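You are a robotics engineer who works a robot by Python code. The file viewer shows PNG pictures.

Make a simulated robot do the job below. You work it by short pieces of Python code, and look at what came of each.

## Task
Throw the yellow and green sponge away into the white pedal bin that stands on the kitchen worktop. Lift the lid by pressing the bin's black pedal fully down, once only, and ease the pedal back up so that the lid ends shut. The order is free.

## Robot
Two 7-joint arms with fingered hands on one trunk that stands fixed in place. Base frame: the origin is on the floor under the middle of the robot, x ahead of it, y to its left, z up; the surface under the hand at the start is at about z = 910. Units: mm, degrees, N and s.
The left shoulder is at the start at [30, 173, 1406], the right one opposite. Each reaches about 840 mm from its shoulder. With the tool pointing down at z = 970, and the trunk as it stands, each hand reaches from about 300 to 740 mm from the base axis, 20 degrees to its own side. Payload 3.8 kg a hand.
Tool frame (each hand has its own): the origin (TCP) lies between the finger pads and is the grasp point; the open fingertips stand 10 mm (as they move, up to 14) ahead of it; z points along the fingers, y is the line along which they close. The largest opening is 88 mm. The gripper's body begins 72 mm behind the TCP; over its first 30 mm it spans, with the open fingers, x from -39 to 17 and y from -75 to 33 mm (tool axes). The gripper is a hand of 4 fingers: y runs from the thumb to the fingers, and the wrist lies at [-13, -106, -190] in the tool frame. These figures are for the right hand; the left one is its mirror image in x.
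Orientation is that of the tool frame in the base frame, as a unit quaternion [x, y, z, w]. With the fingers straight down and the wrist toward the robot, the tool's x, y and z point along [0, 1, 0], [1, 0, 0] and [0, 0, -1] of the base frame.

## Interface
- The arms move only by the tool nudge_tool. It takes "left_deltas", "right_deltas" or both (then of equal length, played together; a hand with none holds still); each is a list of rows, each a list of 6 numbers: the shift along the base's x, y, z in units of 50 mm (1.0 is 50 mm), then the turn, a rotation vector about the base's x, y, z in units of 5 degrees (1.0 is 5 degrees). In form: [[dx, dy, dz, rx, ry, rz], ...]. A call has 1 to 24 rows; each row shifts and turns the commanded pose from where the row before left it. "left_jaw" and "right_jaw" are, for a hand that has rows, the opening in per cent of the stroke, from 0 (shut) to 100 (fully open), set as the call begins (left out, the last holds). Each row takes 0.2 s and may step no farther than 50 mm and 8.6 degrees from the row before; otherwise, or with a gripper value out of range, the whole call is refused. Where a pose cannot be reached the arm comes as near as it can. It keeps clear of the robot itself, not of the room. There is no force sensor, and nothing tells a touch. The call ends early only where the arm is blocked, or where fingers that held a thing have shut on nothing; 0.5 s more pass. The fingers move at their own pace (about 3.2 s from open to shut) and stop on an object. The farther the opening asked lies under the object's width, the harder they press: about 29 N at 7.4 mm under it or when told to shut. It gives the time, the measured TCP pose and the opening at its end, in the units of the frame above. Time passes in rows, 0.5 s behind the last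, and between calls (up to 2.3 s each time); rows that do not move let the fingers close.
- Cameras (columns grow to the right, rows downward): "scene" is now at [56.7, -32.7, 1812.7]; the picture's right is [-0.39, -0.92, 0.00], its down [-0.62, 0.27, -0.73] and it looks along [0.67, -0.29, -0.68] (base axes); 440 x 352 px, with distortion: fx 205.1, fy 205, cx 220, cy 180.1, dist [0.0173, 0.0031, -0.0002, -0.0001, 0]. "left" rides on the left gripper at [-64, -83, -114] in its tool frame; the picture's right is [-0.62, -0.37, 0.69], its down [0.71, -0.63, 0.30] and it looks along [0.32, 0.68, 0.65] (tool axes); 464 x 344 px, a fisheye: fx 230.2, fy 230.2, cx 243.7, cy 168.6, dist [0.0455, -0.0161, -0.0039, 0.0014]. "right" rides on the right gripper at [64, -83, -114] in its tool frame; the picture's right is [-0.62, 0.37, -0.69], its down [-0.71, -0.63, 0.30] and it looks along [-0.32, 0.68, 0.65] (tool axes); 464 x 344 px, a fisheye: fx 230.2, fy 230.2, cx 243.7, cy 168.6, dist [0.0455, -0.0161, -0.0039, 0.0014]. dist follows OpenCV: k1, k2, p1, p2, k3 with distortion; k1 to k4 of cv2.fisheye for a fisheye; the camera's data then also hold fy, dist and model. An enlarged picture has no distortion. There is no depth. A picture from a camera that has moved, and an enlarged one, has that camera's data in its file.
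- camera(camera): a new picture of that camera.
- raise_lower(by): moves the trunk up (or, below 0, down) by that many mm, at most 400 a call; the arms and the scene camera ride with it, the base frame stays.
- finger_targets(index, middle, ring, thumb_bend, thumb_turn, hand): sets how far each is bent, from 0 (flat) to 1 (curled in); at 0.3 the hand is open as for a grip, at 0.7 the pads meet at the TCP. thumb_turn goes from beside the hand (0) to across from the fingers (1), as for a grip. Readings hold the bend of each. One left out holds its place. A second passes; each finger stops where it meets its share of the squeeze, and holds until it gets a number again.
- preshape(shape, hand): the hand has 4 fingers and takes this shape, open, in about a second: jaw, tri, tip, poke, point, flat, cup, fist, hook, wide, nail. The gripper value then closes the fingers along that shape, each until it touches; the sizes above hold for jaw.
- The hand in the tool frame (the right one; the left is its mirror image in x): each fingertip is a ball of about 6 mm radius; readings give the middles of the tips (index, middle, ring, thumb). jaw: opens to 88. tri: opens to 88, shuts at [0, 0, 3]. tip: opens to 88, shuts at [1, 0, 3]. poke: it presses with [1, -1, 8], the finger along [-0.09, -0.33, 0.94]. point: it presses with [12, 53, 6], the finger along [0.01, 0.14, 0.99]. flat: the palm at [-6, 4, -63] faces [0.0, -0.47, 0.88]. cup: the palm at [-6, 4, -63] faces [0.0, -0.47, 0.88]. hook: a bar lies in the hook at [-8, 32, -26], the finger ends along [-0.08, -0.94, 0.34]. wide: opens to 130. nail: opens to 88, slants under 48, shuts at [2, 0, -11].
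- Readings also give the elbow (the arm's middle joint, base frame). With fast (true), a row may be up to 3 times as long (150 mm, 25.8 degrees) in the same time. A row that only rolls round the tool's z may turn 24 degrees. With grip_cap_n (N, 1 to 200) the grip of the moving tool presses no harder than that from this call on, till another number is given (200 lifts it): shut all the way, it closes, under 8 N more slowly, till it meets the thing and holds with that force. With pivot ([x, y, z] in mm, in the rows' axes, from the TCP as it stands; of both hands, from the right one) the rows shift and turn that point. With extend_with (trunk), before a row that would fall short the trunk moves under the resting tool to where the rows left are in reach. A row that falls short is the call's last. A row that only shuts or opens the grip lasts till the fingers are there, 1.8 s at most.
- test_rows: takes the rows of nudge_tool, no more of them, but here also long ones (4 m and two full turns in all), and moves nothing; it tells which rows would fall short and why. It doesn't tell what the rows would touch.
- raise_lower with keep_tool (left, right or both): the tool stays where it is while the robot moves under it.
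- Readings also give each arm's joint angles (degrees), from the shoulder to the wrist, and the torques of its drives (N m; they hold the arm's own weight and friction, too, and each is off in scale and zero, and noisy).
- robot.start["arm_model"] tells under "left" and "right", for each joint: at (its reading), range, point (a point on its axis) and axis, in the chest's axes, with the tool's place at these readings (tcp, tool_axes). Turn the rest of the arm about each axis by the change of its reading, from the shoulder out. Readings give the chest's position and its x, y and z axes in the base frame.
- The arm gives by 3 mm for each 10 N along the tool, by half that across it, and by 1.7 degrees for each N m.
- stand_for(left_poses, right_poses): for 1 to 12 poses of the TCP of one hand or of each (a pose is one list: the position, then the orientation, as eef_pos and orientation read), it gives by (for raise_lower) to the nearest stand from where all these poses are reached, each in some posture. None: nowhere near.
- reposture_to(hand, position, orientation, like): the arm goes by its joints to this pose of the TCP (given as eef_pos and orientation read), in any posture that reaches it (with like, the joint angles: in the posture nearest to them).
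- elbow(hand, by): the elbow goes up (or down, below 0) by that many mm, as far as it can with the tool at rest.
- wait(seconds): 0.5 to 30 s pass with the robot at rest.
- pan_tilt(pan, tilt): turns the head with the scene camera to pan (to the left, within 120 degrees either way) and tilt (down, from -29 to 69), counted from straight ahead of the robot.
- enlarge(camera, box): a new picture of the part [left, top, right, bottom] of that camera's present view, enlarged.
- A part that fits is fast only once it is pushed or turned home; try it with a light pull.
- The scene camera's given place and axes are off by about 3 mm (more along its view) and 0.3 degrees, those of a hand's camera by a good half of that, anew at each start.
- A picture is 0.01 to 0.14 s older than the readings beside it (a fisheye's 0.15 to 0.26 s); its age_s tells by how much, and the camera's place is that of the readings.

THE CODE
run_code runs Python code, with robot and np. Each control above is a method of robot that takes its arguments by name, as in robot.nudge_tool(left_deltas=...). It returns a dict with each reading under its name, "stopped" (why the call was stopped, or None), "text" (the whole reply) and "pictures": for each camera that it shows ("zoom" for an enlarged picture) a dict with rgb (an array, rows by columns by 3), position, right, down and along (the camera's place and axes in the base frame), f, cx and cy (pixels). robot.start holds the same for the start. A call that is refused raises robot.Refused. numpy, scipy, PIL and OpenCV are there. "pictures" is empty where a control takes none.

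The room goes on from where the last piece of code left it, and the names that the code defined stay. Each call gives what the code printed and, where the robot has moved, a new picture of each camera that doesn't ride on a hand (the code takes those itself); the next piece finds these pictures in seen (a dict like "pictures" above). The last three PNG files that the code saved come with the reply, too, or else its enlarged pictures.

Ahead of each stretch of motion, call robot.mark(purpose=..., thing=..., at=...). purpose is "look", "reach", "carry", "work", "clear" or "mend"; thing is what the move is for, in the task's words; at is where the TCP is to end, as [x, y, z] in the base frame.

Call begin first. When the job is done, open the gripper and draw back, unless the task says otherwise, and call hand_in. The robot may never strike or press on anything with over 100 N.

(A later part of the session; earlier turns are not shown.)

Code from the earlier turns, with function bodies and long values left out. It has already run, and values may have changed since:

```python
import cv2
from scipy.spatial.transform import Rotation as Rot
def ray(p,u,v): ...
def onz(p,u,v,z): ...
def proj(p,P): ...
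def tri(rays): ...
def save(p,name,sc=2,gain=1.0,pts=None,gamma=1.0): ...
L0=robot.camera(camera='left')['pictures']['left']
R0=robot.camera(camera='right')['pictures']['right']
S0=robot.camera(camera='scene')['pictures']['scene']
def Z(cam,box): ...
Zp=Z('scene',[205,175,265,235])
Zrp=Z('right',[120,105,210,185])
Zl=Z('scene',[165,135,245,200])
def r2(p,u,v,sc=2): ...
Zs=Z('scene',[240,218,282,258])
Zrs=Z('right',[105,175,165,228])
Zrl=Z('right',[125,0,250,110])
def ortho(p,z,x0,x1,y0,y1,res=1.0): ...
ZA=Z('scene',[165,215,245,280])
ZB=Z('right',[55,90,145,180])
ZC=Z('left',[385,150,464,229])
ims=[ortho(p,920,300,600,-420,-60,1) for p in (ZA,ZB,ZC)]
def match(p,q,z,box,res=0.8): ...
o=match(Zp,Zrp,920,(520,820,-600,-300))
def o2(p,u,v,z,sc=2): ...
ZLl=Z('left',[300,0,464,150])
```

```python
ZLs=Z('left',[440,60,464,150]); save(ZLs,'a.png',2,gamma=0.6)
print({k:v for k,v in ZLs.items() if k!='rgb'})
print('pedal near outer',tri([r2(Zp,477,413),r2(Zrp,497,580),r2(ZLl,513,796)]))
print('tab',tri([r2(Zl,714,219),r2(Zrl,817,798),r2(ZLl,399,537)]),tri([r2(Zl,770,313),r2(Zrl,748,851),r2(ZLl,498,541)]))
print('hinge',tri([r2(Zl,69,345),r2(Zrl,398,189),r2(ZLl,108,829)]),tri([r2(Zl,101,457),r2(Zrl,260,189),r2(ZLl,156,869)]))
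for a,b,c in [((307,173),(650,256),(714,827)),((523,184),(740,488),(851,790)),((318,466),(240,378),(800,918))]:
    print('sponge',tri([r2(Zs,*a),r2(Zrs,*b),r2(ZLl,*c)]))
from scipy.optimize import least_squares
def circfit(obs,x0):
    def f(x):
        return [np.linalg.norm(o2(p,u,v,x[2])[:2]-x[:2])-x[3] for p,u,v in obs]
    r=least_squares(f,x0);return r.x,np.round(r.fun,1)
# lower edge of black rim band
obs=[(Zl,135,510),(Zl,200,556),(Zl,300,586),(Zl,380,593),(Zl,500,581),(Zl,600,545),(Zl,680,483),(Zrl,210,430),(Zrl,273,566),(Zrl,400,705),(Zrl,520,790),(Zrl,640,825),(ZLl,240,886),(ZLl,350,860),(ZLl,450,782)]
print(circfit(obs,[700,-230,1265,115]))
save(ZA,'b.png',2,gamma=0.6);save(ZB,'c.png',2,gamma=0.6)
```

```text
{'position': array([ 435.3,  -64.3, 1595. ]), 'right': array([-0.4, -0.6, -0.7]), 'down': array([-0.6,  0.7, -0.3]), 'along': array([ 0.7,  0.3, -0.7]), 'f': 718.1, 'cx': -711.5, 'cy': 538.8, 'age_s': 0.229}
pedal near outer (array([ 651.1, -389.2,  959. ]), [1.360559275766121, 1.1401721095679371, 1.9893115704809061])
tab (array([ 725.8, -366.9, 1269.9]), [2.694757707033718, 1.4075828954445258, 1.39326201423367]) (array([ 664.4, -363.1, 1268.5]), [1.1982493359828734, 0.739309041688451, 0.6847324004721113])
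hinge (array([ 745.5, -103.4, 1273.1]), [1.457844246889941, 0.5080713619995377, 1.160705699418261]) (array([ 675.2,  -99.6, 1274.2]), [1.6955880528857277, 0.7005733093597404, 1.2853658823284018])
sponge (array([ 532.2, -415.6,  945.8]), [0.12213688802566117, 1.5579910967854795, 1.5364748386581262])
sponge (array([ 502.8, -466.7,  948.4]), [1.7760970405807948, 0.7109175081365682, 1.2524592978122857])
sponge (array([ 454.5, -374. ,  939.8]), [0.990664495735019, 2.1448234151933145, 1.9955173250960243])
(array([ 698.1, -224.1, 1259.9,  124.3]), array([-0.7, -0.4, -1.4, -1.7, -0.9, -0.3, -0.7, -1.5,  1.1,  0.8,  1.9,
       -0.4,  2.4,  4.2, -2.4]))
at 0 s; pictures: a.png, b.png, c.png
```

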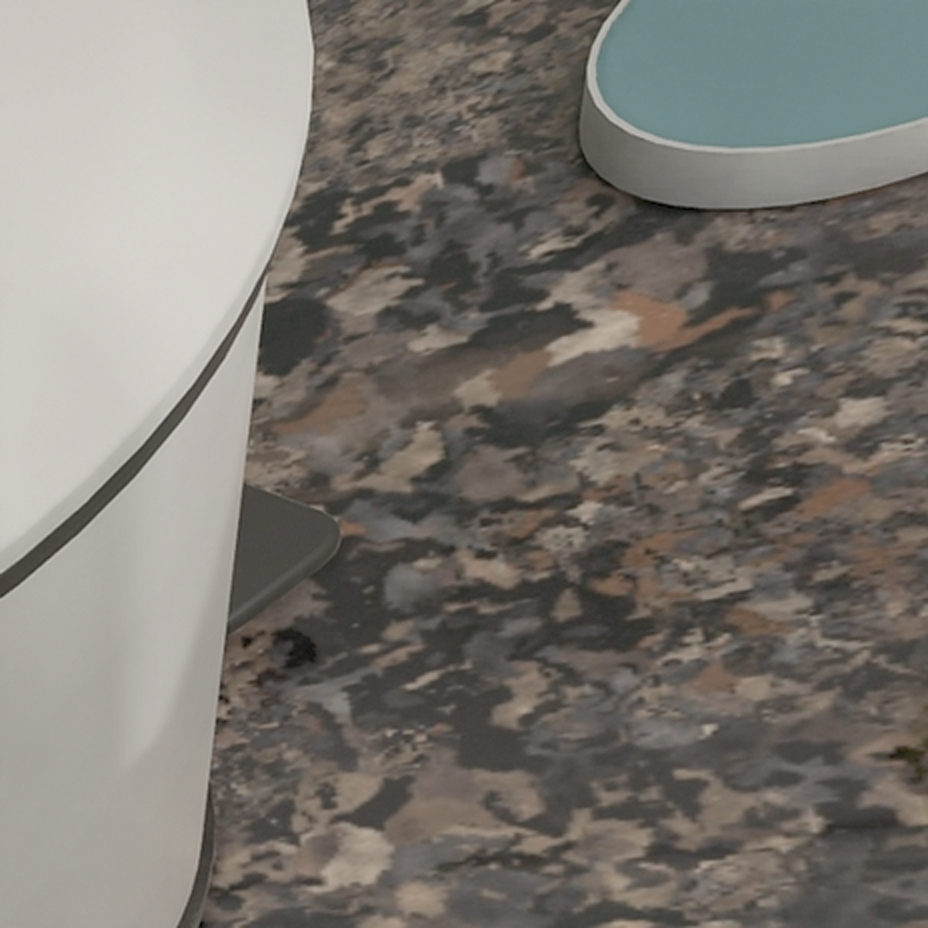

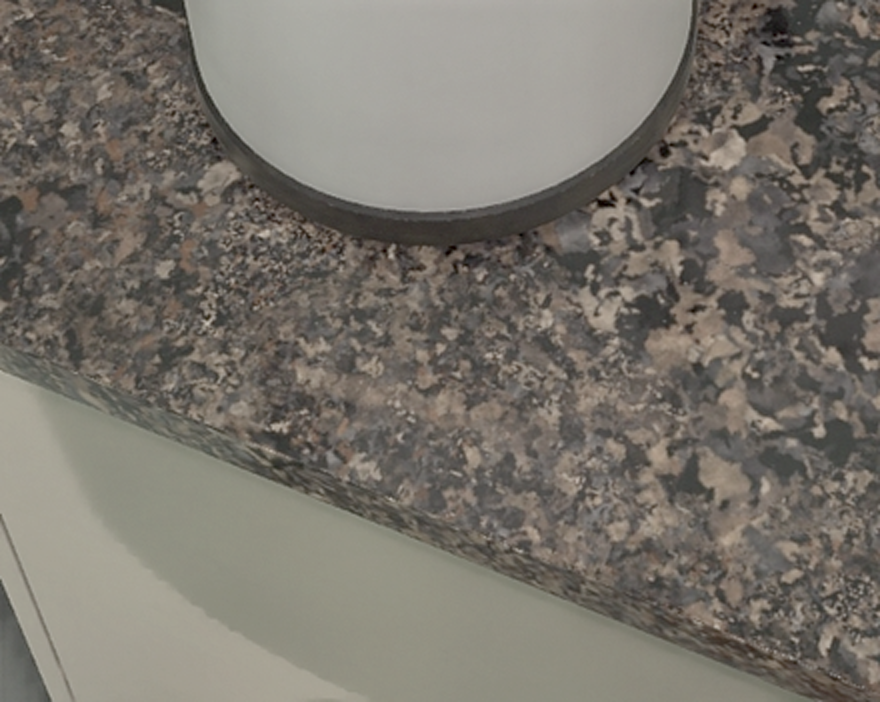

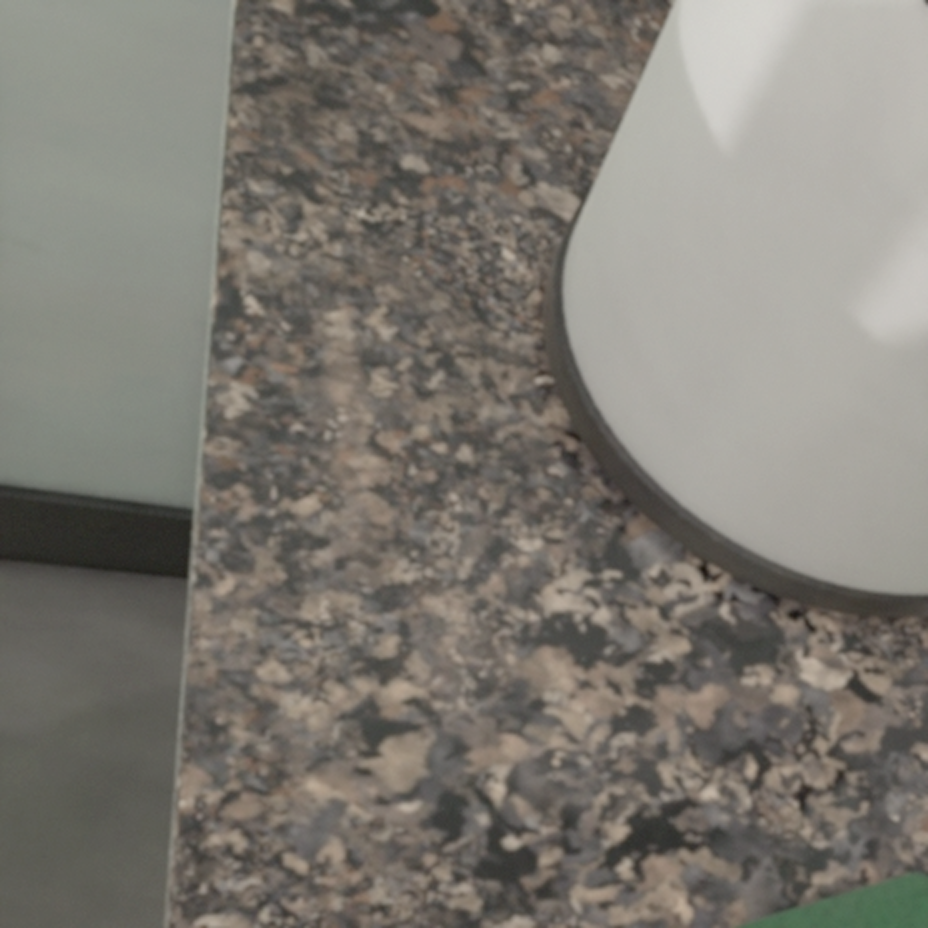

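```python
obs=[(ZA,205,125),(ZA,260,193),(ZA,350,237),(ZA,440,245),(ZA,540,227),(ZA,630,172),(ZA,685,95),(ZB,546,310),(ZB,572,425),(ZB,650,523),(ZB,760,590),(ZB,880,615)]
print(circfit(obs,[700,-230,915,115]))
AM=robot.start['arm_model']
def fk(h,q,chest=(0.6,-0.5,1405.9)):
    m=AM[h];R=np.eye(3);t=np.zeros(3);pts=[];axs=[]
    for i in range(7):
        p=np.array(m['point'][i]);a=np.array(m['axis'][i]);a=a/np.linalg.norm(a)
        pts.append(R@p+t);axs.append(R@a)
        Ri=Rot.from_rotvec(a*np.radians(q[i]-m['at'][i])).as_matrix()
        t=R@(p-Ri@p)+t;R=R@Ri
    c=np.array(chest)
    return R@np.array(m['tcp'])+t+c,R@np.array(m['tool_axes']).T,np.array(pts)+c,np.array(axs)
def ik(h,P,Rm,q0,cz=1405.9,margin=3,it=100):
    q=np.array(q0,float);rg=np.array(AM[h]['range'])
    for _ in range(it):
        p,R,pts,ax=fk(h,q,(0.6,-0.5,cz))
        e=np.r_[P-p,200*Rot.from_matrix(Rm@R.T).as_rotvec()]
        if np.linalg.norm(e)<0.2:break
        J=np.vstack([np.cross(ax,p-pts).T,200*ax.T])
        free=np.ones(7,bool)
        for k in range(3):
            Jf=J*free
            dq=np.degrees(Jf.T@np.linalg.solve(Jf@Jf.T+100*np.eye(6),e))
            bad=((q<=rg[:,0]+margin+1e-6)&(dq<0))|((q>=rg[:,1]-margin-1e-6)&(dq>0))
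            if not bad.any():break
            free&=~bad
        dq*=min(1,10/np.abs(dq).max())
        q=np.clip(q+dq,rg[:,0]+margin,rg[:,1]-margin)
    return q,np.linalg.norm(e),pts
DOWN=np.array([[0,1,0],[1,0,0],[0,0,-1.]]).T
def ori(yaw,pitch=0,roll=0):
    # yaw: heading of tool y; pitch>0: fingers lean forward; roll>0: fingers lean toward tool +x
    return Rot.from_euler('z',yaw,degrees=True).as_matrix()@Rot.from_euler('y',-pitch,degrees=True).as_matrix()@Rot.from_euler('x',roll,degrees=True).as_matrix()@DOWN
def quat(R): return Rot.from_matrix(R).as_quat().tolist()
print(ori(0,0,30)[:,2],ori(0,30,0)[:,2])
qL0=np.array(AM['left']['at']);qR0=np.array(AM['right']['at'])
for q4 in (2,10,20,30,40,50,60):
    q=qL0.copy();q[3]=q4;pts=fk('left',q)[2];print(q4,np.linalg.norm(pts[5]-pts[1]))
G=np.array([470,-416,930.])
for cz in (1250,1200,1150,1100):
  for yaw,pitch,roll in [(-118,0,30),(-118,0,40),(-118,0,50),(-118,10,30),(-118,10,40),(-108,10,30),(-108,10,20),(-28,15,0),(-28,25,0),(-28,15,-20)]:
    R=ori(yaw,pitch,roll);w=G+R@[13,-106,-190]
    q,e,pts=ik('left',G,R,qL0,cz)
    print(cz,yaw,pitch,roll,round(np.linalg.norm(w-[30,173,cz])),round(e,1),q.round(0),pts[3].round(0),w.round(0))
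```

```text
(array([ 703.6, -224.1,  922.4,  124.6]), array([ 0.5,  0.4, -0.1, -1.4, -0.4, -0.4,  0.3, -1.2,  0.7,  1.7,  1. ,
       -1.1]))
[ 0.   0.5 -0.9] [ 0.5  0.  -0.9]
2 621.1763205941185
10 623.8664117751238
20 622.9613406065185
30 617.3225490617917
40 606.9931572237938
50 592.0521746248156
60 572.6139353043678
1250 -118 0 30 635 11.4 [ -49.  112.  -39.   18. -104.  -39.   65.] [ 244.  -55. 1163.] [ 446. -283. 1101.]
1250 -118 0 40 613 0.0 [ -37.  104.   17.   34. -161.  -16.   58.] [ 266.  -46. 1209.] [ 421. -270. 1084.]
1250 -118 0 50 597 0.0 [ -28.  105.   33.   47. -160.   -0.   33.] [ 289.  -17. 1201.] [ 399. -258. 1062.]
1250 -118 10 30 632 14.8 [-46. 112. -36.  20. -90. -41.  53.] [ 252.  -45. 1159.] [ 459. -258. 1080.]
1250 -118 10 40 611 0.1 [ -28.  107.   33.   36. -161.  -16.   45.] [ 284.  -19. 1188.] [ 433. -248. 1063.]
1250 -108 10 30 616 0.1 [-52. 109. -39.  31. -78. -34.  50.] [ 230.  -78. 1203.] [ 432. -263. 1080.]
1250 -108 10 20 639 16.9 [ -46.  111.  -33.   17. -103.  -40.   74.] [ 249.  -48. 1158.] [ 462. -270. 1092.]
1250 -28 15 0 617 0.0 [-55. 108.  -5.  30. -73.  27.  85.] [ 203.  -98. 1208.] [ 342. -333. 1086.]
1250 -28 25 0 605 0.2 [ -60.  106.  -15.   41. -101.   27.  124.] [ 187. -109. 1221.] [ 320. -322. 1057.]
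1250 -28 15 -20 597 0.1 [-65. 108. -44.  47. -41. -11. 103.] [ 179. -114. 1226.] [ 376. -279. 1071.]
1200 -118 0 30 625 0.6 [ -47.  108.  -28.   13. -124.  -43.   75.] [ 246.  -64. 1148.] [ 446. -283. 1101.]
1200 -118 0 40 602 0.0 [ -39.   95.   12.   44. -152.  -15.   56.] [ 272.  -43. 1212.] [ 421. -270. 1084.]
1200 -118 0 50 584 0.0 [ -30.   96.   29.   55. -160.    1.   40.] [ 297.  -12. 1199.] [ 399. -258. 1062.]
1200 -118 10 30 620 0.1 [-47. 104. -30.  27. -98. -43.  54.] [ 250.  -64. 1172.] [ 459. -258. 1080.]
1200 -118 10 40 598 0.1 [ -28.   98.   31.   46. -161.  -13.   49.] [ 299.   -8. 1184.] [ 433. -248. 1063.]
1200 -108 10 30 605 0.0 [-54.  99. -31.  42. -84. -33.  47.] [ 230.  -82. 1209.] [ 432. -263. 1080.]
1200 -108 10 20 628 3.0 [ -44.  108.  -21.   13. -123.  -43.   83.] [ 253.  -56. 1144.] [ 462. -270. 1092.]
1200 -28 15 0 606 0.2 [-57.  98.  -7.  41. -73.  27.  87.] [ 205. -100. 1214.] [ 342. -333. 1086.]
1200 -28 25 0 591 0.2 [-64.  98. -18.  50. -99.  25. 125.] [ 180. -114. 1221.] [ 320. -322. 1057.]
1200 -28 15 -20 583 0.0 [-67.  99. -40.  55. -47. -11. 104.] [ 176. -116. 1223.] [ 376. -279. 1071.]
1150 -118 0 30 619 0.1 [-32. 104.  64.  28. -59.  42. -78.] [ 276.  -37. 1130.] [ 446. -283. 1101.]
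1150 -118 0 40 594 0.1 [ -47.   88.   -3.   49. -127.  -20.   46.] [ 254.  -54. 1209.] [ 421. -270. 1084.]
1150 -118 0 50 574 0.0 [ -33.   88.   25.   59. -161.    0.   48.] [ 294.  -11. 1195.] [ 399. -258. 1062.]
1150 -118 10 30 612 0.0 [ -48.   94.  -20.   36. -109.  -41.   55.] [ 253.  -61. 1174.] [ 459. -258. 1080.]
1150 -118 10 40 589 0.1 [ -30.   91.   27.   52. -157.  -13.   52.] [ 300.   -4. 1178.] [ 433. -248. 1063.]
1150 -108 10 30 597 0.0 [-53.  90. -23.  47. -95. -31.  50.] [ 234.  -74. 1203.] [ 432. -263. 1080.]
1150 -108 10 20 622 0.1 [-31. 106.  71.  24. -57.  43. -71.] [ 276.  -36. 1120.] [ 462. -270. 1092.]
1150 -28 15 0 598 0.1 [-58.  91.  -5.  46. -71.  28.  83.] [ 205.  -95. 1204.] [ 342. -333. 1086.]
1150 -28 25 0 581 0.0 [-66.  91. -19.  56. -94.  23. 121.] [ 174. -111. 1212.] [ 320. -322. 1057.]
1150 -28 15 -20 574 0.1 [-66.  90. -33.  59. -56.  -8. 104.] [ 181. -106. 1219.] [ 376. -279. 1071.]
1100 -118 0 30 617 0.1 [-33.  98.  61.  31. -57.  45. -75.] [ 281.  -33. 1110.] [ 446. -283. 1101.]
1100 -118 0 40 591 0.1 [ -54.   83.  -17.   51. -114.  -28.   47.] [ 231.  -65. 1192.] [ 421. -270. 1084.]
1100 -118 0 50 568 0.1 [ -36.   81.   20.   62. -161.   -2.   56.] [ 284.  -10. 1186.] [ 399. -258. 1062.]
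1100 -118 10 30 609 0.1 [ -47.   88.  -11.   39. -122.  -39.   61.] [ 258.  -51. 1159.] [ 459. -258. 1080.]
1100 -118 10 40 583 0.1 [-52.  83. -17.  55. -91. -32.  29.] [ 240.  -57. 1192.] [ 433. -248. 1063.]
1100 -108 10 30 593 0.1 [ -51.   84.  -15.   50. -112.  -28.   59.] [ 240.  -58. 1187.] [ 432. -263. 1080.]
1100 -108 10 20 619 0.0 [-31. 100.  67.  28. -54.  44. -66.] [ 284.  -29. 1100.] [ 462. -270. 1092.]
1100 -28 15 0 595 0.1 [-58.  85.  -3.  48. -68.  31.  78.] [ 205.  -87. 1186.] [ 342. -333. 1086.]
1100 -28 25 0 575 0.1 [-66.  85. -17.  59. -89.  24. 113.] [ 173. -102. 1197.] [ 320. -322. 1057.]
1100 -28 15 -20 570 0.1 [-60.  81. -19.  61. -64.   0.  97.] [ 202.  -79. 1211.] [ 376. -279. 1071.]
at 0 s; pictures: none, as the robot has not moved
```

```python
def pose(P,R): return [float(v) for v in P]+quat(R)
def ori_u(head,elev,psi):
    # wrist->TCP line heading/elevation, psi: roll about it
    R=ori(head,90+elev-29.2,0)
    u=R@np.array([0,106,190.]);u/=np.linalg.norm(u)
    return Rot.from_rotvec(u*np.radians(psi)).as_matrix()@R
RG=ori(-115,5,38);G=np.array([468,-415,932.])
RD=ori_u(-20,-18,40);D=np.array([672,-258,1325.])
RP=ori(15,20,0);P=np.array([690,-380,935.])
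print(RD.round(2).tolist())
for cz in (1280,1250,1220,1190):
    for n,h,X,R,q0,wo in(('G','left',G,RG,qL0,13),('D','left',D,RD,qL0,13),('P','right',P,RP,qR0,-13)):
        q,e,pts=ik(h,X,R,q0,cz);print(cz,n,round(np.linalg.norm(pts[5]-pts[1])),round(e,1),q.round(0),pts[3].round(0),pts[5].round(0))
for kw in (dict(left_poses=[pose(G,RG)]),dict(left_poses=[pose(D,RD)]),dict(right_poses=[pose(P,RP)]),dict(left_poses=[pose(G,RG),pose(D,RD)],right_poses=[pose(P,RP)]),dict(left_poses=[pose(G,ori(-115,5,30)),pose(D,RD)],right_poses=[pose(P,RP)])):
    try: print(robot.stand_for(**kw)['text'])
    except robot.Refused as e: print('ref',e)
```

```text
[[0.45, 0.44, 0.78], [0.65, -0.76, 0.05], [0.61, 0.49, -0.63]]
1280 G 618 0.0 [ -35.  111.   23.   29. -161.  -17.   55.] [ 261.  -42. 1205.] [ 421. -262. 1079.]
1280 D 586 0.0 [ -47.   66.  -18.   53. -106.   13.   71.] [ 249.    1. 1447.] [ 483. -179. 1400.]
1280 P 603 0.0 [  30.   79.   -6.   43.   79.   30. -117.] [ 309. -337. 1249.] [ 534. -435. 1077.]
1250 G 609 0.1 [ -34.  104.   23.   38. -161.  -13.   57.] [ 277.  -34. 1210.] [ 421. -262. 1080.]
1250 D 593 0.1 [-45.  65. -11.  49. -90.  15.  49.] [ 253.   11. 1422.] [ 483. -179. 1400.]
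1250 P 593 0.1 [  30.   74.   -4.   49.   78.   28. -118.] [ 307. -344. 1250.] [ 534. -435. 1077.]
1220 G 602 0.0 [ -34.   98.   22.   44. -161.  -12.   59.] [ 283.  -30. 1209.] [ 421. -262. 1079.]
1220 D 601 0.0 [-42.  64.  -3.  44. -80.  19.  31.] [ 259.   19. 1391.] [ 483. -179. 1400.]
1220 P 585 0.1 [  29.   69.   -2.   54.   76.   27. -116.] [ 303. -348. 1246.] [ 534. -435. 1077.]
1190 G 595 0.0 [ -36.   93.   17.   48. -151.  -13.   56.] [ 282.  -30. 1209.] [ 421. -262. 1079.]
1190 D 611 0.0 [-40.  65.   5.  37. -72.  24.  16.] [ 263.   20. 1355.] [ 483. -179. 1400.]
1190 P 579 0.0 [  29.   64.   -1.   57.   73.   26. -113.] [ 298. -350. 1241.] [ 534. -435. 1077.]
by: -300.0
by: 0.0
by: -300.0
by: None
by: None
at 0 s; pictures: scene
```

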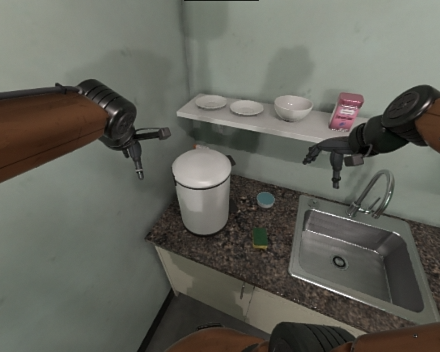

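```python
def cur(r,h): return np.array(r[h+'_eef_pos'],float),Rot.from_quat(r[h+'_orientation']).as_matrix()
def rows_from(poses):
    out=[]
    for (p0,R0_),(p1,R1) in zip(poses[:-1],poses[1:]):
        out.append([*((p1-p0)/50).tolist(),*(np.degrees(Rot.from_matrix(R1@R0_.T).as_rotvec())/5).tolist()])
    return out
st=robot.start
for d in (150,180,210):
    up=np.array([0,0,d])
    Ls=[cur(st,'left'),(np.array([430,-300,1080])+up,ori(-80,5,28)),(G+[-25,12,60]+up,RG),(G+up,RG),(G+[-20,20,120]+up,RG),(np.array([490,-250,1330])+up,RD),(D+up,RD)]
    Rs=[cur(st,'right'),(np.array([560,-450,1150])+up,RP),(P+[0,0,60]+up,RP),(P+up,RP)]
    t=robot.test_rows(left_deltas=rows_from(Ls));print(d,'L',t['text'])
    t=robot.test_rows(right_deltas=rows_from(Rs));print(d,'R',t['text'])
print(t.keys())
```

```text
150 L every row is in reach
left fingertips at the last pose, as now bent (base frame): [[693.0, -299.0, 1495.0], [700.0, -290.0, 1504.0], [704.0, -281.0, 1514.0], [651.0, -220.0, 1451.0]]
150 R every row is in reach
right fingertips at the last pose, as now bent (base frame): [[733.0, -363.0, 1099.0], [738.0, -376.0, 1098.0], [740.0, -390.0, 1101.0], [644.0, -392.0, 1066.0]]
180 L every row is in reach
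left fingertips at the last pose, as now bent (base frame): [[693.0, -299.0, 1525.0], [700.0, -290.0, 1534.0], [704.0, -281.0, 1544.0], [651.0, -220.0, 1481.0]]
180 R every row is in reach
right fingertips at the last pose, as now bent (base frame): [[733.0, -363.0, 1129.0], [738.0, -376.0, 1128.0], [740.0, -390.0, 1131.0], [644.0, -392.0, 1096.0]]
210 L every row is in reach
left fingertips at the last pose, as now bent (base frame): [[693.0, -299.0, 1555.0], [700.0, -290.0, 1564.0], [704.0, -281.0, 1574.0], [651.0, -220.0, 1511.0]]
210 R every row is in reach
right fingertips at the last pose, as now bent (base frame): [[733.0, -363.0, 1159.0], [738.0, -376.0, 1158.0], [740.0, -390.0, 1161.0], [644.0, -392.0, 1126.0]]
dict_keys(['stopped', 'text', 'every row is in reach', 'right fingertips at the last pose, as now bent (base frame)', 'pictures'])
at 0 s; pictures: scene
```

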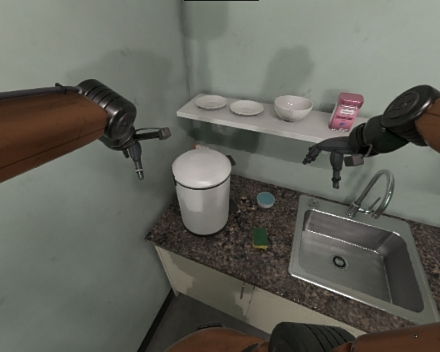

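```python
for d in (60,120,190,260):
    up=np.array([0,0,d])
    for roll in (20,26,32):
        Rg=ori(-116,4,roll)
        Ls=[cur(st,'left'),(np.array([430,-300,1080])+up,ori(-80,5,28)),(G+[-25,12,60]+up,Rg),(G+up,Rg),(G+[-20,20,120]+up,Rg),(np.array([490,-250,1330])+up,RD),(D+up,RD),(D+[15,-10,0]+up,RD)]
        t=robot.test_rows(left_deltas=rows_from(Ls));print(d,roll,'L',t['text'].split('\nleft fingertips')[0])
    Rs=[cur(st,'right'),(np.array([560,-450,1150])+up,RP),(P+[0,0,60]+up,RP),(P+up,RP),(P+[10,0,-15]+up,RP)]
    t=robot.test_rows(right_deltas=rows_from(Rs));print(d,'R',t['text'].split('\nright fingertips')[0])
```

```text
60 20 L left hand would fall short: row 2, 3, 4 (row 2: the arm is stretched; short by 10.0 mm and 2.0 degrees; another posture of the arm reaches the last pose; with extend_with the robot looks for a place from which the rows are in reach)
60 26 L left hand would fall short: row 3, 4 (row 3: joint 2 at its end (1 is at the shoulder); short by 61.0 mm and 0.0 degrees; another posture of the arm reaches the last pose; with extend_with the robot looks for a place from which the rows are in reach)
60 32 L left hand would fall short: row 3, 4 (row 3: joint 2 at its end (1 is at the shoulder); short by 41.0 mm and 0.0 degrees; another posture of the arm reaches the last pose; with extend_with the robot looks for a place from which the rows are in reach)
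60 R right hand would fall short: row 3, 4 (row 3: the arm is stretched; short by 8.0 mm and 0.0 degrees; the last pose is in reach with the trunk moved by -50.0 mm; with extend_with the robot looks for a place from which the rows are in reach)
120 20 L left hand would fall short: row 3, 4 (row 3: the arm is stretched; short by 62.0 mm and 0.0 degrees; another posture of the arm reaches the last pose; with extend_with the robot looks for a place from which the rows are in reach)
120 26 L left hand would fall short: row 3 (row 3: the arm is stretched; short by 34.0 mm and 0.0 degrees; another posture of the arm reaches the last pose; with extend_with the robot looks for a place from which the rows are in reach)
120 32 L left hand would fall short: row 3 (row 3: the arm is stretched; short by 12.0 mm and 0.0 degrees; another posture of the arm reaches the last pose; with extend_with the robot looks for a place from which the rows are in reach)
120 R every row is in reach
190 20 L left hand would fall short: row 3, 4 (row 3: the arm is stretched; short by 40.0 mm and 0.0 degrees; another posture of the arm reaches the last pose; with extend_with the robot looks for a place from which the rows are in reach)
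190 26 L left hand would fall short: row 3 (row 3: the arm is stretched; short by 9.0 mm and 0.0 degrees; another posture of the arm reaches the last pose; with extend_with the robot looks for a place from which the rows are in reach)
190 32 L every row is in reach
190 R every row is in reach
260 20 L left hand would fall short: row 3, 4, 6, 7 (row 3: the arm is stretched; short by 31.0 mm and 0.0 degrees; the last pose is in reach with the trunk moved by 100.0 mm; with extend_with the robot looks for a place from which the rows are in reach)
260 26 L left hand would fall short: row 6, 7 (row 6: the arm is stretched; short by 6.0 mm and 0.0 degrees; the last pose is in reach with the trunk moved by 100.0 mm; with extend_with the robot looks for a place from which the rows are in reach)
260 32 L left hand would fall short: row 6, 7 (row 6: the arm is stretched; short by 6.0 mm and 0.0 degrees; the last pose is in reach with the trunk moved by 100.0 mm; with extend_with the robot looks for a place from which the rows are in reach)
260 R every row is in reach
at 0 s; pictures: scene
```

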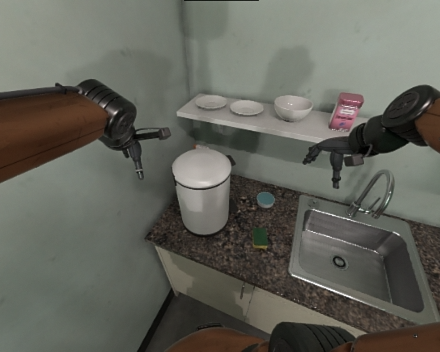

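```python
from scipy.special import comb
from scipy.spatial.transform import Slerp
def prof(n,a=0.25):
    t=(np.arange(n*20)+.5)/(n*20)
    v=np.minimum(1,np.minimum(t,1-t)/a);v=np.sin(v*np.pi/2)
    s=np.r_[0,np.cumsum(v)];return (s/s[-1])[::20]
def path(ctrl,Ra,Rb,n,rs=(0,1),a=0.25):
    ctrl=np.array(ctrl,float);k=len(ctrl)-1;u=np.linspace(0,1,400)
    C=sum(comb(k,i)*((1-u)**(k-i)*u**i)[:,None]*ctrl[i] for i in range(k+1))
    Lc=np.r_[0,np.cumsum(np.linalg.norm(np.diff(C,axis=0),axis=1))];Lc/=max(Lc[-1],1e-9)
    s=prof(n,a);sl=Slerp([0,1],Rot.from_matrix([Ra,Rb]))
    return [(np.array([np.interp(x,Lc,C[:,j]) for j in range(3)]),sl(np.clip((x-rs[0])/(rs[1]-rs[0]),0,1)).as_matrix()) for x in s]
def chk(rows):
    r=np.array(rows);return len(r),round(np.linalg.norm(r[:,:3],axis=1).max()*50,1),round(np.linalg.norm(r[:,3:],axis=1).max()*5,1)
RG=ori(-117,2,36);G=np.array([472,-417,933.]);PRE=G+[-28,15,62]
p0,R0m=cur(st,'left')
pl=path([p0-[0,0,180],[440,-170,1230],[410,-370,1090],PRE],R0m,RG,24)
rows=rows_from(pl);print(chk(rows))
t=robot.test_rows(left_deltas=rows);print(t['text'])
assert 'every row is in reach' in t['text']
robot.mark(purpose='reach',thing='yellow and green sponge',at=G.tolist())
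r=robot.raise_lower(by=-180);print(r['text'])
S1=robot.camera(camera='scene')['pictures']['scene'];R1=robot.camera(camera='right')['pictures']['right'];L1=robot.camera(camera='left')['pictures']['left']
def Zat(cam,pic,X,half=30):
    u,v=proj(pic,X)[0];H,W=pic['rgb'].shape[:2]
    return Z(cam,[int(max(0,u-half)),int(max(0,v-half)),int(min(W,u+half)),int(min(H,v+half))])
Z1rp=Zat('right',R1,[693,-372,956],40);Z1rs=Zat('right',R1,[479,-421,940],40);Z1sp=Zat('scene',S1,[693,-372,956],30);Z1ss=Zat('scene',S1,[479,-421,940],30)
p0,R0m=cur(r,'left')
pl=path([p0,[440,-170,1230],[410,-370,1090],PRE],R0m,RG,24)
r=robot.nudge_tool(left_deltas=rows_from(pl),left_jaw=100);print(r['text'])
L2=robot.camera(camera='left')['pictures']['left'];save(L2,'a.png',2,gamma=0.7)
save(Z1rp,'b.png',2,gamma=0.6);save(Z1rs,'c.png',2,gamma=0.7)
```

```text
(24, np.float64(26.9), np.float64(6.1))
every row is in reach
left fingertips at the last pose, as now bent (base frame): [[419.0, -445.0, 1173.0], [430.0, -451.0, 1181.0], [438.0, -455.0, 1191.0], [468.0, -358.0, 1174.0]]
time_s: 2.8
left_eef_pos: [518.4, 0.2, 1300.9]
left_orientation: [0.707, 0.708, 0.0, 0.0]
left_opening: 87.4
left_shape: jaw
left_bend: [0.3, 0.3, 0.3, 0.3, 0.97]
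left_fingertips: [[-5.5, 48.5, 2.1], [8.8, 49.7, 2.9], [22.3, 49.4, 0.9], [0.0, -50.1, 1.2]]
left_joint angles: [-34.3, 24.2, -2.7, 89.1, -44.0, 50.3, 49.3]
left_joint torques: [-5.13, -6.71, 1.13, -3.51, -0.42, -0.53, 0.14]
left_elbow: [165.2, 182.8, 1522.4]
right_eef_pos: [314.7, -410.9, 1297.9]
right_orientation: [0.707, 0.707, 0.0, -0.001]
right_opening: 87.7
right_shape: jaw
right_bend: [0.3, 0.3, 0.3, 0.3, 0.97]
right_fingertips: [[5.1, 48.3, 2.1], [-8.6, 49.9, 2.7], [-23.4, 50.2, -0.4], [0.0, -49.4, 0.8]]
right_joint angles: [21.3, -19.3, -12.6, 112.7, 3.7, 45.4, -43.2]
right_joint torques: [-1.62, -3.63, 1.88, -5.18, 0.31, -0.36, -0.06]
right_elbow: [-44.0, -262.8, 1531.1]
trunk travel left (down, up): [-233.0, 357.0]
chest position: [0.4, 0.1, 1226.2]
chest axes: [[1.0, 0.0, -0.0001], [0.0, 1.0, 0.0001], [0.0001, -0.0001, 1.0]]
head pan, tilt: [-23.1, 42.8]
time_s: 8.2
left_eef_pos: [443.1, -402.4, 995.0]
left_orientation: [0.925, -0.219, 0.298, 0.089]
left_opening: 87.4
left_shape: jaw
left_bend: [0.3, 0.3, 0.3, 0.3, 0.97]
left_fingertips: [[-5.5, 48.5, 2.1], [8.8, 49.7, 2.9], [22.3, 49.4, 0.9], [0.0, -50.1, 1.2]]
left_joint angles: [-40.7, 84.1, 9.2, 59.3, -138.3, -13.5, 50.1]
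left_joint torques: [-6.53, -12.83, 2.17, -2.81, 0.13, 0.25, 0.14]
left_elbow: [274.3, -29.7, 1297.3]
right_eef_pos: [314.4, -411.5, 1296.1]
right_orientation: [0.707, 0.707, 0.0, -0.001]
right_opening: 87.7
right_shape: jaw
right_bend: [0.3, 0.3, 0.3, 0.3, 0.97]
right_fingertips: [[5.1, 48.3, 2.1], [-8.6, 49.9, 2.7], [-23.4, 50.2, -0.4], [0.0, -49.4, 0.8]]
right_joint angles: [21.4, -19.3, -12.5, 112.6, 3.7, 45.5, -43.1]
right_joint torques: [-1.35, -4.08, 2.16, -5.36, 0.24, -0.28, -0.01]
right_elbow: [-44.4, -266.8, 1528.4]
left joints allow a turn about the tool's z of: [30.0, -40.0]
trunk travel left (down, up): [-233.0, 357.0]
chest position: [0.2, 0.4, 1226.6]
chest axes: [[1.0, 0.0, -0.0002], [0.0, 1.0, 0.0002], [0.0002, -0.0002, 1.0]]
head pan, tilt: [-23.1, 42.8]
at 8 s; pictures: scene, a.png, b.png, c.png
```

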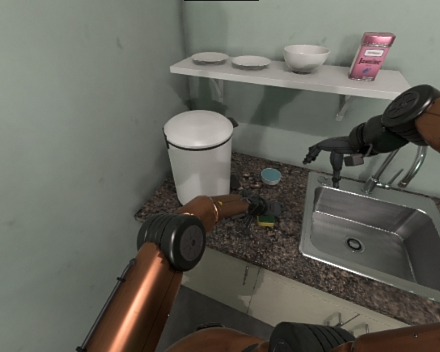

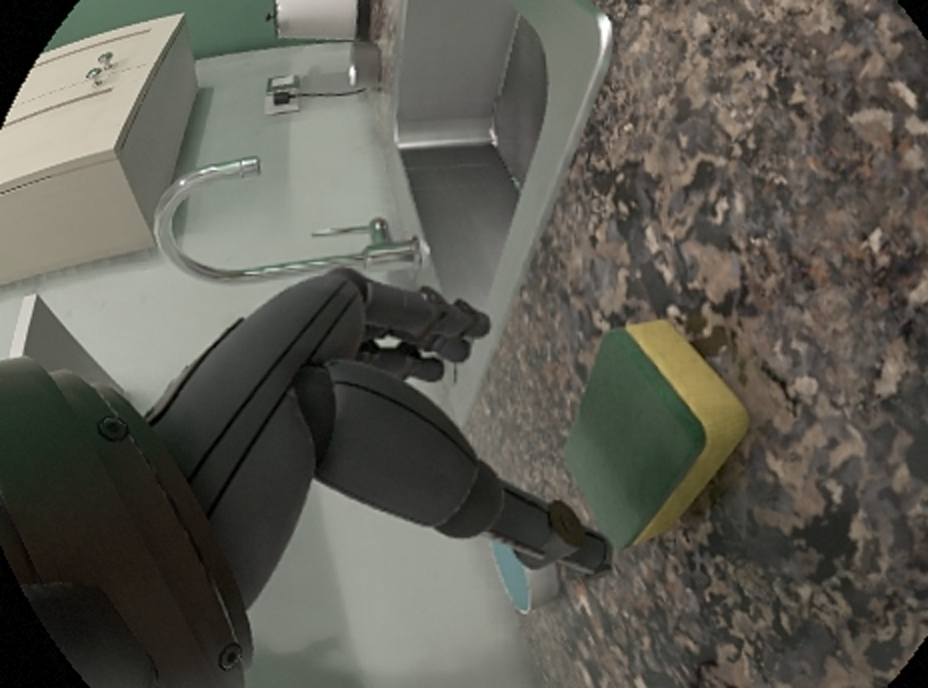

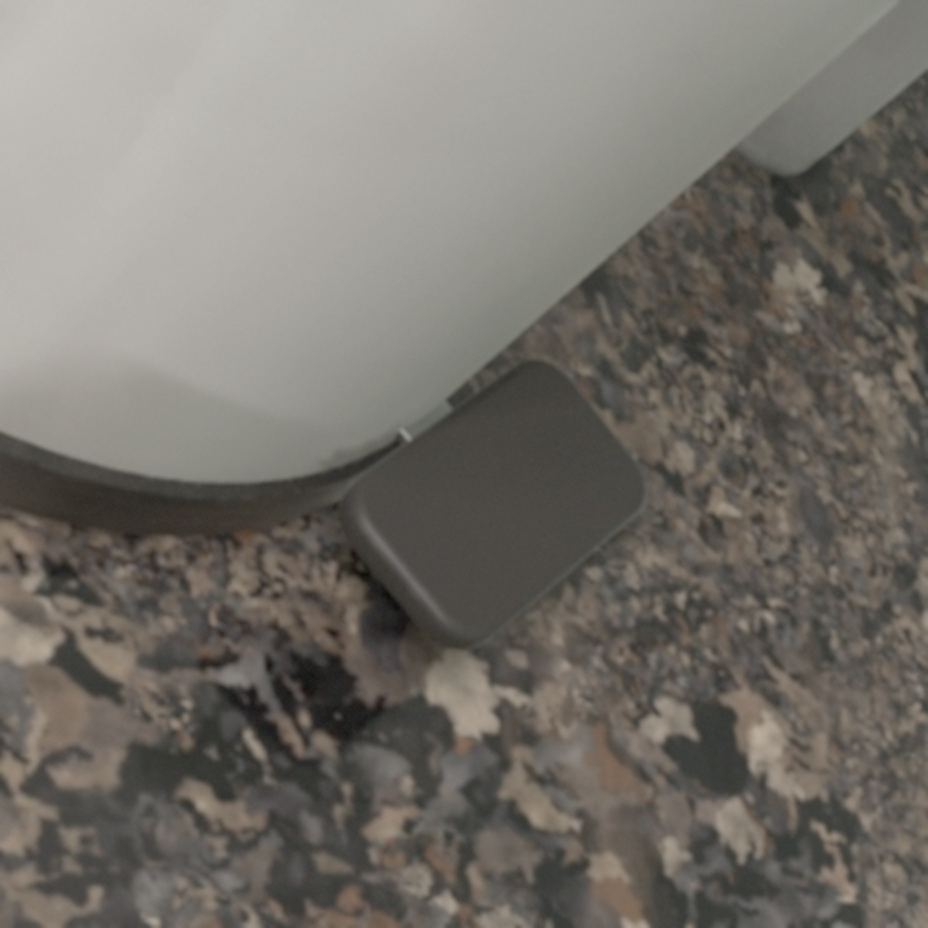

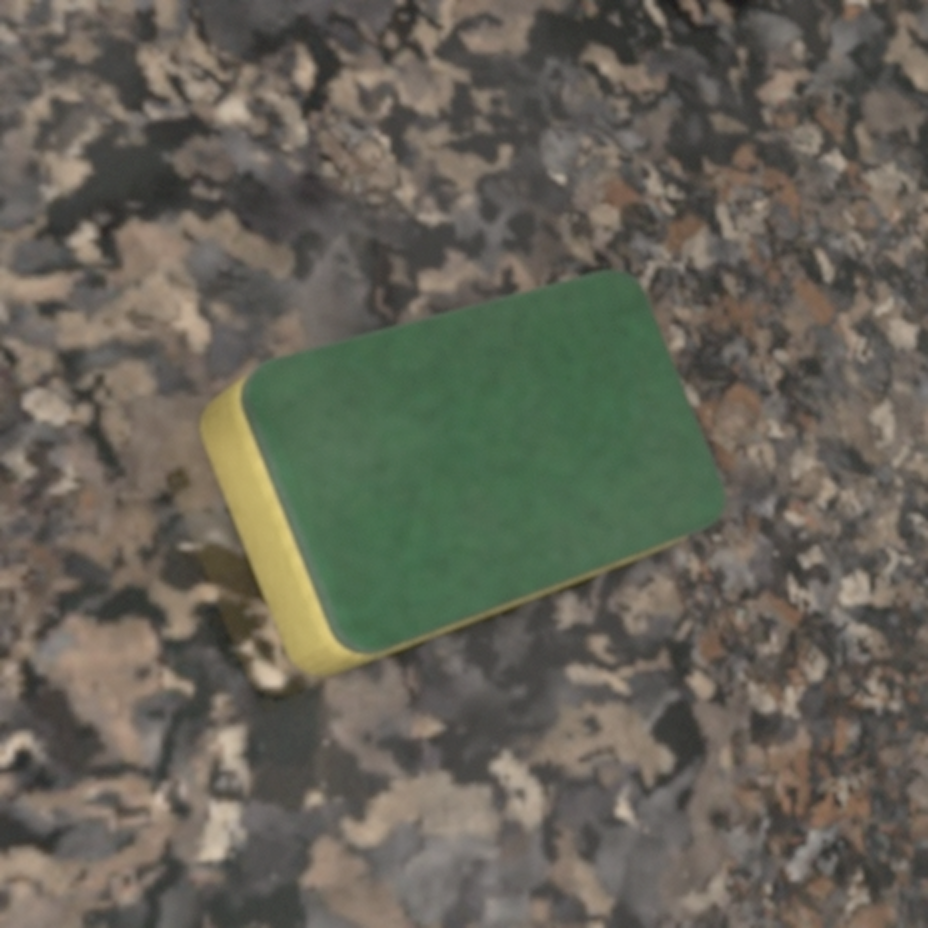

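```python
Z2=Z('left',[265,140,405,290])
o=match(Z1rs,Z2,915,(370,560,-480,-290),0.5);print(len(o),np.median(o,0),o.std(0))
def rrect(c,ang,a,b,z,rad=8,n=8):
    pts=[]
    for sx,sy,a0 in((1,1,0),(-1,1,90),(-1,-1,180),(1,-1,270)):
        for t in np.linspace(0,90,4): pts.append([sx*(a/2-rad)+rad*np.cos(np.radians(a0+t)),sy*(b/2-rad)+rad*np.sin(np.radians(a0+t))])
    for t in np.linspace(-1,1,n): pts+= [[t*(a/2-rad),b/2],[t*(a/2-rad),-b/2],[a/2,t*(b/2-rad)],[-a/2,t*(b/2-rad)]]
    pts=np.array(pts);ca,sa=np.cos(np.radians(ang)),np.sin(np.radians(ang))
    return np.c_[c[0]+pts@[ca,-sa],c[1]+pts@[sa,ca],np.full(len(pts),z)]
M=np.vstack([rrect((478,-420),-28,96,63,944),rrect((478,-420),-28,96,63,914)])
save(Z2,'a.png',2,gamma=0.7,pts=M);save(Z1rs,'b.png',2,gamma=0.7,pts=M)
```

```text
6 [ 463.6 -379.7  911.7    0.3    0.3    2.2] [29.5 18.2  4.6  1.2  3.5  4.6]
at 8 s; pictures: a.png, b.png
```

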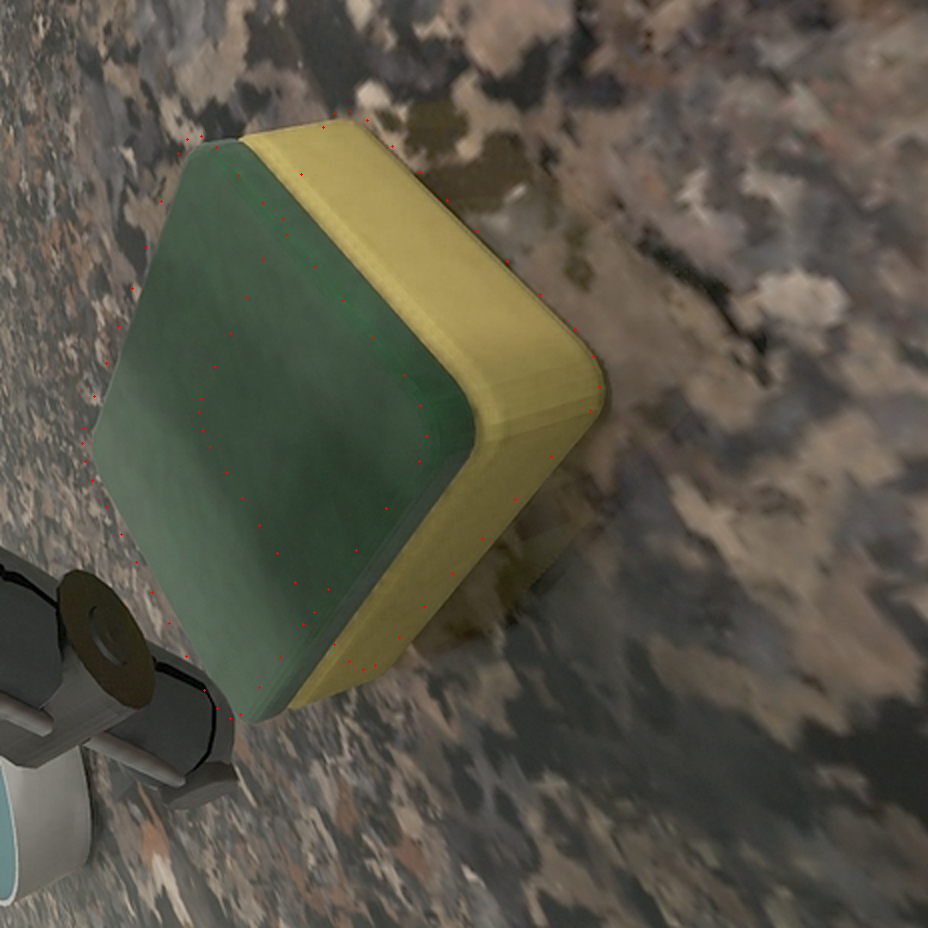

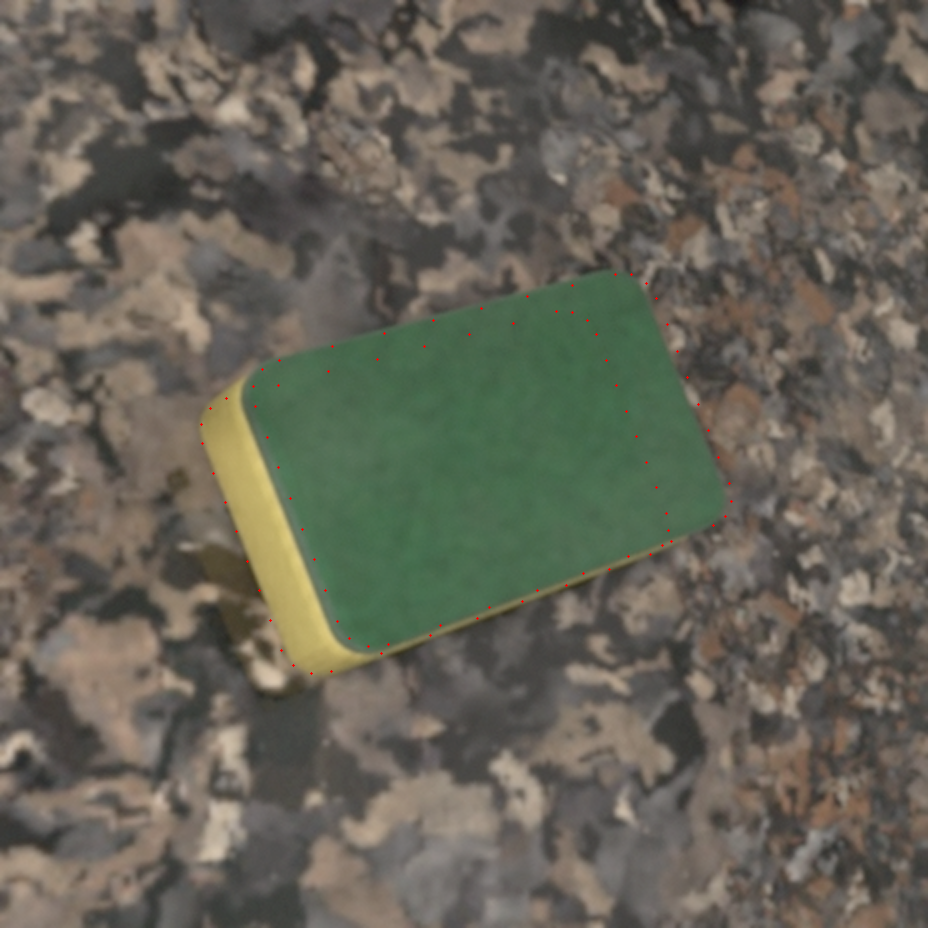

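```python
def brief(r):
    for k in r:
        if k in('text','pictures','chest axes','head pan, tilt') : continue
        print(k,r[k])
G=np.array([473,-417,929.])
pl=path([PRE,PRE+[16,-9,-34],G],RG,RG,7,a=0.4)
robot.mark(purpose='reach',thing='yellow and green sponge',at=G.tolist())
r=robot.nudge_tool(left_deltas=rows_from(pl));print(r['left_eef_pos'],r['stopped'])
assert np.linalg.norm(np.array(r['left_eef_pos'])-G)<5
r=robot.nudge_tool(left_deltas=[[0]*6]*2,left_jaw=0,grip_cap_n=10);brief(r)
L3=robot.camera(camera='left')['pictures']['left'];save(L3,'a.png',2,gamma=0.7)
R3=robot.camera(camera='right')['pictures']['right'];save(Zat('right',R3,G,55),'b.png',2,gamma=0.7)
```

```text
[473.9, -415.9, 929.8] None
stopped None
time_s 14.9
left_eef_pos [471.9, -417.7, 930.5]
left_orientation [0.925, -0.217, 0.298, 0.09]
left_opening 17.6
left_shape jaw
left_bend [0.7, 0.71, 0.71, 0.55, 0.99]
left_fingertips [[-4.7, 7.1, 3.4], [9.9, 3.6, 3.9], [23.8, 3.5, -0.6], [-1.2, -31.3, 2.2]]
left_joint angles [-42.2, 101.7, 1.2, 32.4, -138.1, -24.1, 55.6]
left_joint torques [-5.36, -11.68, 0.42, -2.53, 0.03, 0.03, 0.19]
left_elbow [256.0, -56.2, 1201.0]
right_eef_pos [314.1, -411.5, 1296.1]
right_orientation [0.707, 0.707, 0.0, -0.001]
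right_opening 87.7
right_shape jaw
right_bend [0.3, 0.3, 0.3, 0.3, 0.97]
right_fingertips [[5.1, 48.3, 2.1], [-8.6, 49.9, 2.7], [-23.4, 50.2, -0.4], [0.0, -49.4, 0.8]]
right_joint angles [21.4, -19.3, -12.5, 112.6, 3.7, 45.5, -43.1]
right_joint torques [-1.38, -4.1, 2.22, -5.4, 0.25, -0.26, -0.01]
right_elbow [-44.4, -266.8, 1528.4]
left joints allow a turn about the tool's z of [0.0, -20.0]
trunk travel left (down, up) [-233.0, 357.0]
chest position [-0.1, 0.4, 1226.6]
at 15 s; pictures: scene, a.png, b.png
```

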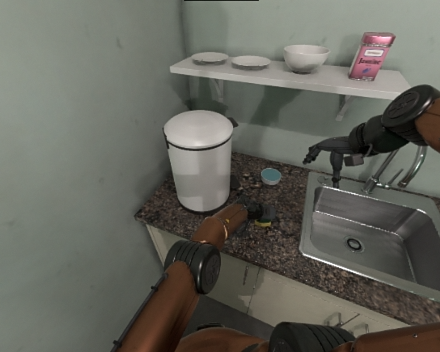

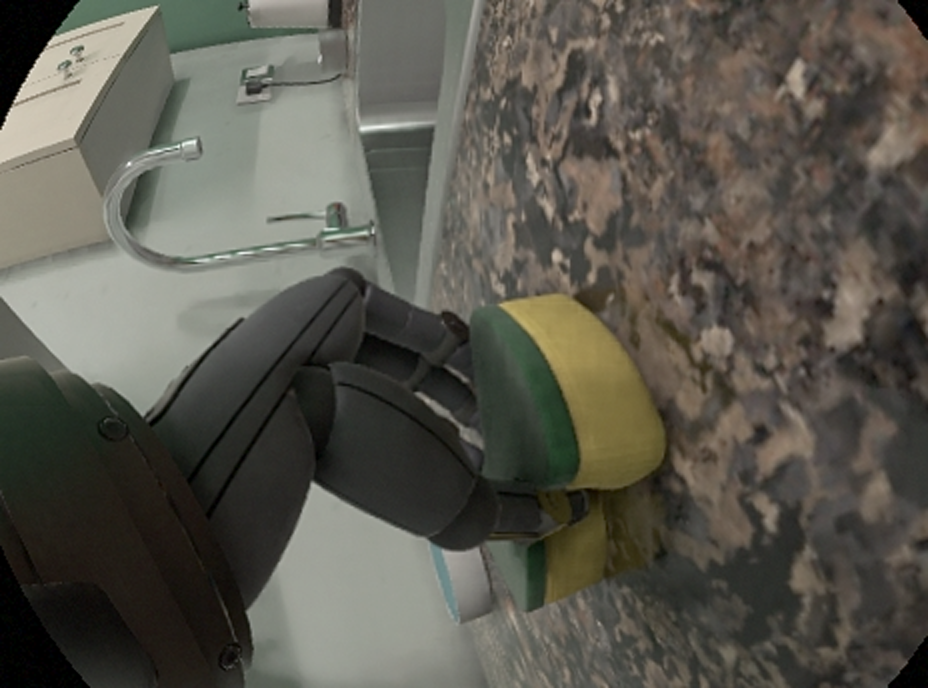

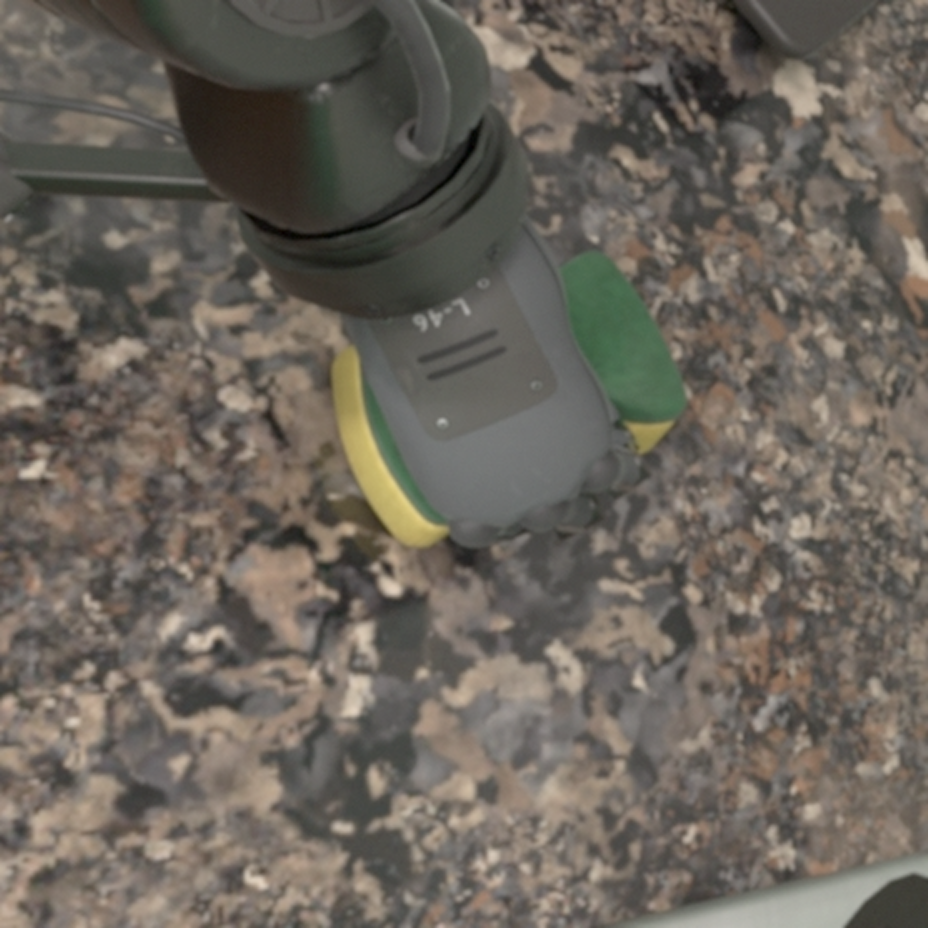

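```python
W=np.array([490,-210,1335.])
pl=path([G,G+[-10,5,110],[440,-290,1200],W],RG,RD,18,rs=(0.1,1))
rows=rows_from(pl);print(chk(rows))
t=robot.test_rows(left_deltas=rows);print(t['text'])
assert 'every row is in reach' in t['text']
robot.mark(purpose='carry',thing='yellow and green sponge',at=W.tolist())
r=robot.nudge_tool(left_deltas=rows);brief(r)
L4=robot.camera(camera='left')['pictures']['left'];save(L4,'a.png',2,gamma=0.7)
for uv in [(545,362),(643,500),(462,630),(355,503)]: print(o2(Z1rp,*uv,953))
M=rrect((694,-373),-3,90,48,953,8)
save(Z1rp,'b.png',2,gamma=0.6,pts=M);save(ZLs,'c.png',2,gamma=0.6,pts=M)
```

```text
(18, np.float64(31.4), np.float64(4.9))
every row is in reach
left fingertips at the last pose, as now bent (base frame): [[493.0, -218.0, 1334.0], [499.0, -205.0, 1340.0], [502.0, -196.0, 1351.0], [478.0, -187.0, 1318.0]]
stopped None
time_s 18.9
left_eef_pos [490.6, -211.5, 1334.3]
left_orientation [0.842, 0.322, 0.413, 0.129]
left_opening 6.2
left_shape jaw
left_bend [0.71, 0.71, 0.72, 0.55, 0.99]
left_fingertips [[-4.6, 0.4, 3.4], [11.7, 0.9, 4.2], [22.9, 0.9, 0.3], [-0.6, -30.9, 2.8]]
left_joint angles [-21.7, 39.9, 42.0, 101.7, -126.2, 53.5, 65.9]
left_joint torques [-5.97, -8.52, 3.53, -3.33, -0.58, 0.3, 0.04]
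left_elbow [230.7, 152.1, 1476.1]
right_eef_pos [314.3, -411.5, 1296.0]
right_orientation [0.707, 0.707, 0.0, -0.001]
right_opening 87.7
right_shape jaw
right_bend [0.3, 0.3, 0.3, 0.3, 0.97]
right_fingertips [[5.1, 48.3, 2.1], [-8.6, 49.9, 2.7], [-23.4, 50.2, -0.4], [0.0, -49.4, 0.8]]
right_joint angles [21.3, -19.3, -12.6, 112.8, 3.7, 45.3, -43.2]
right_joint torques [-1.35, -4.18, 2.24, -5.44, 0.23, -0.29, 0.0]
right_elbow [-39.8, -261.7, 1530.7]
left joints allow a turn about the tool's z of [120.0, -140.0]
trunk travel left (down, up) [-233.0, 357.0]
chest position [-0.0, 0.2, 1225.9]
[ 742.1 -353.8  953. ]
[ 736.1 -397.6  953. ]
[ 653.8 -388.3  953. ]
[ 655.7 -349.   953. ]
at 19 s; pictures: scene, a.png, b.png, c.png
```

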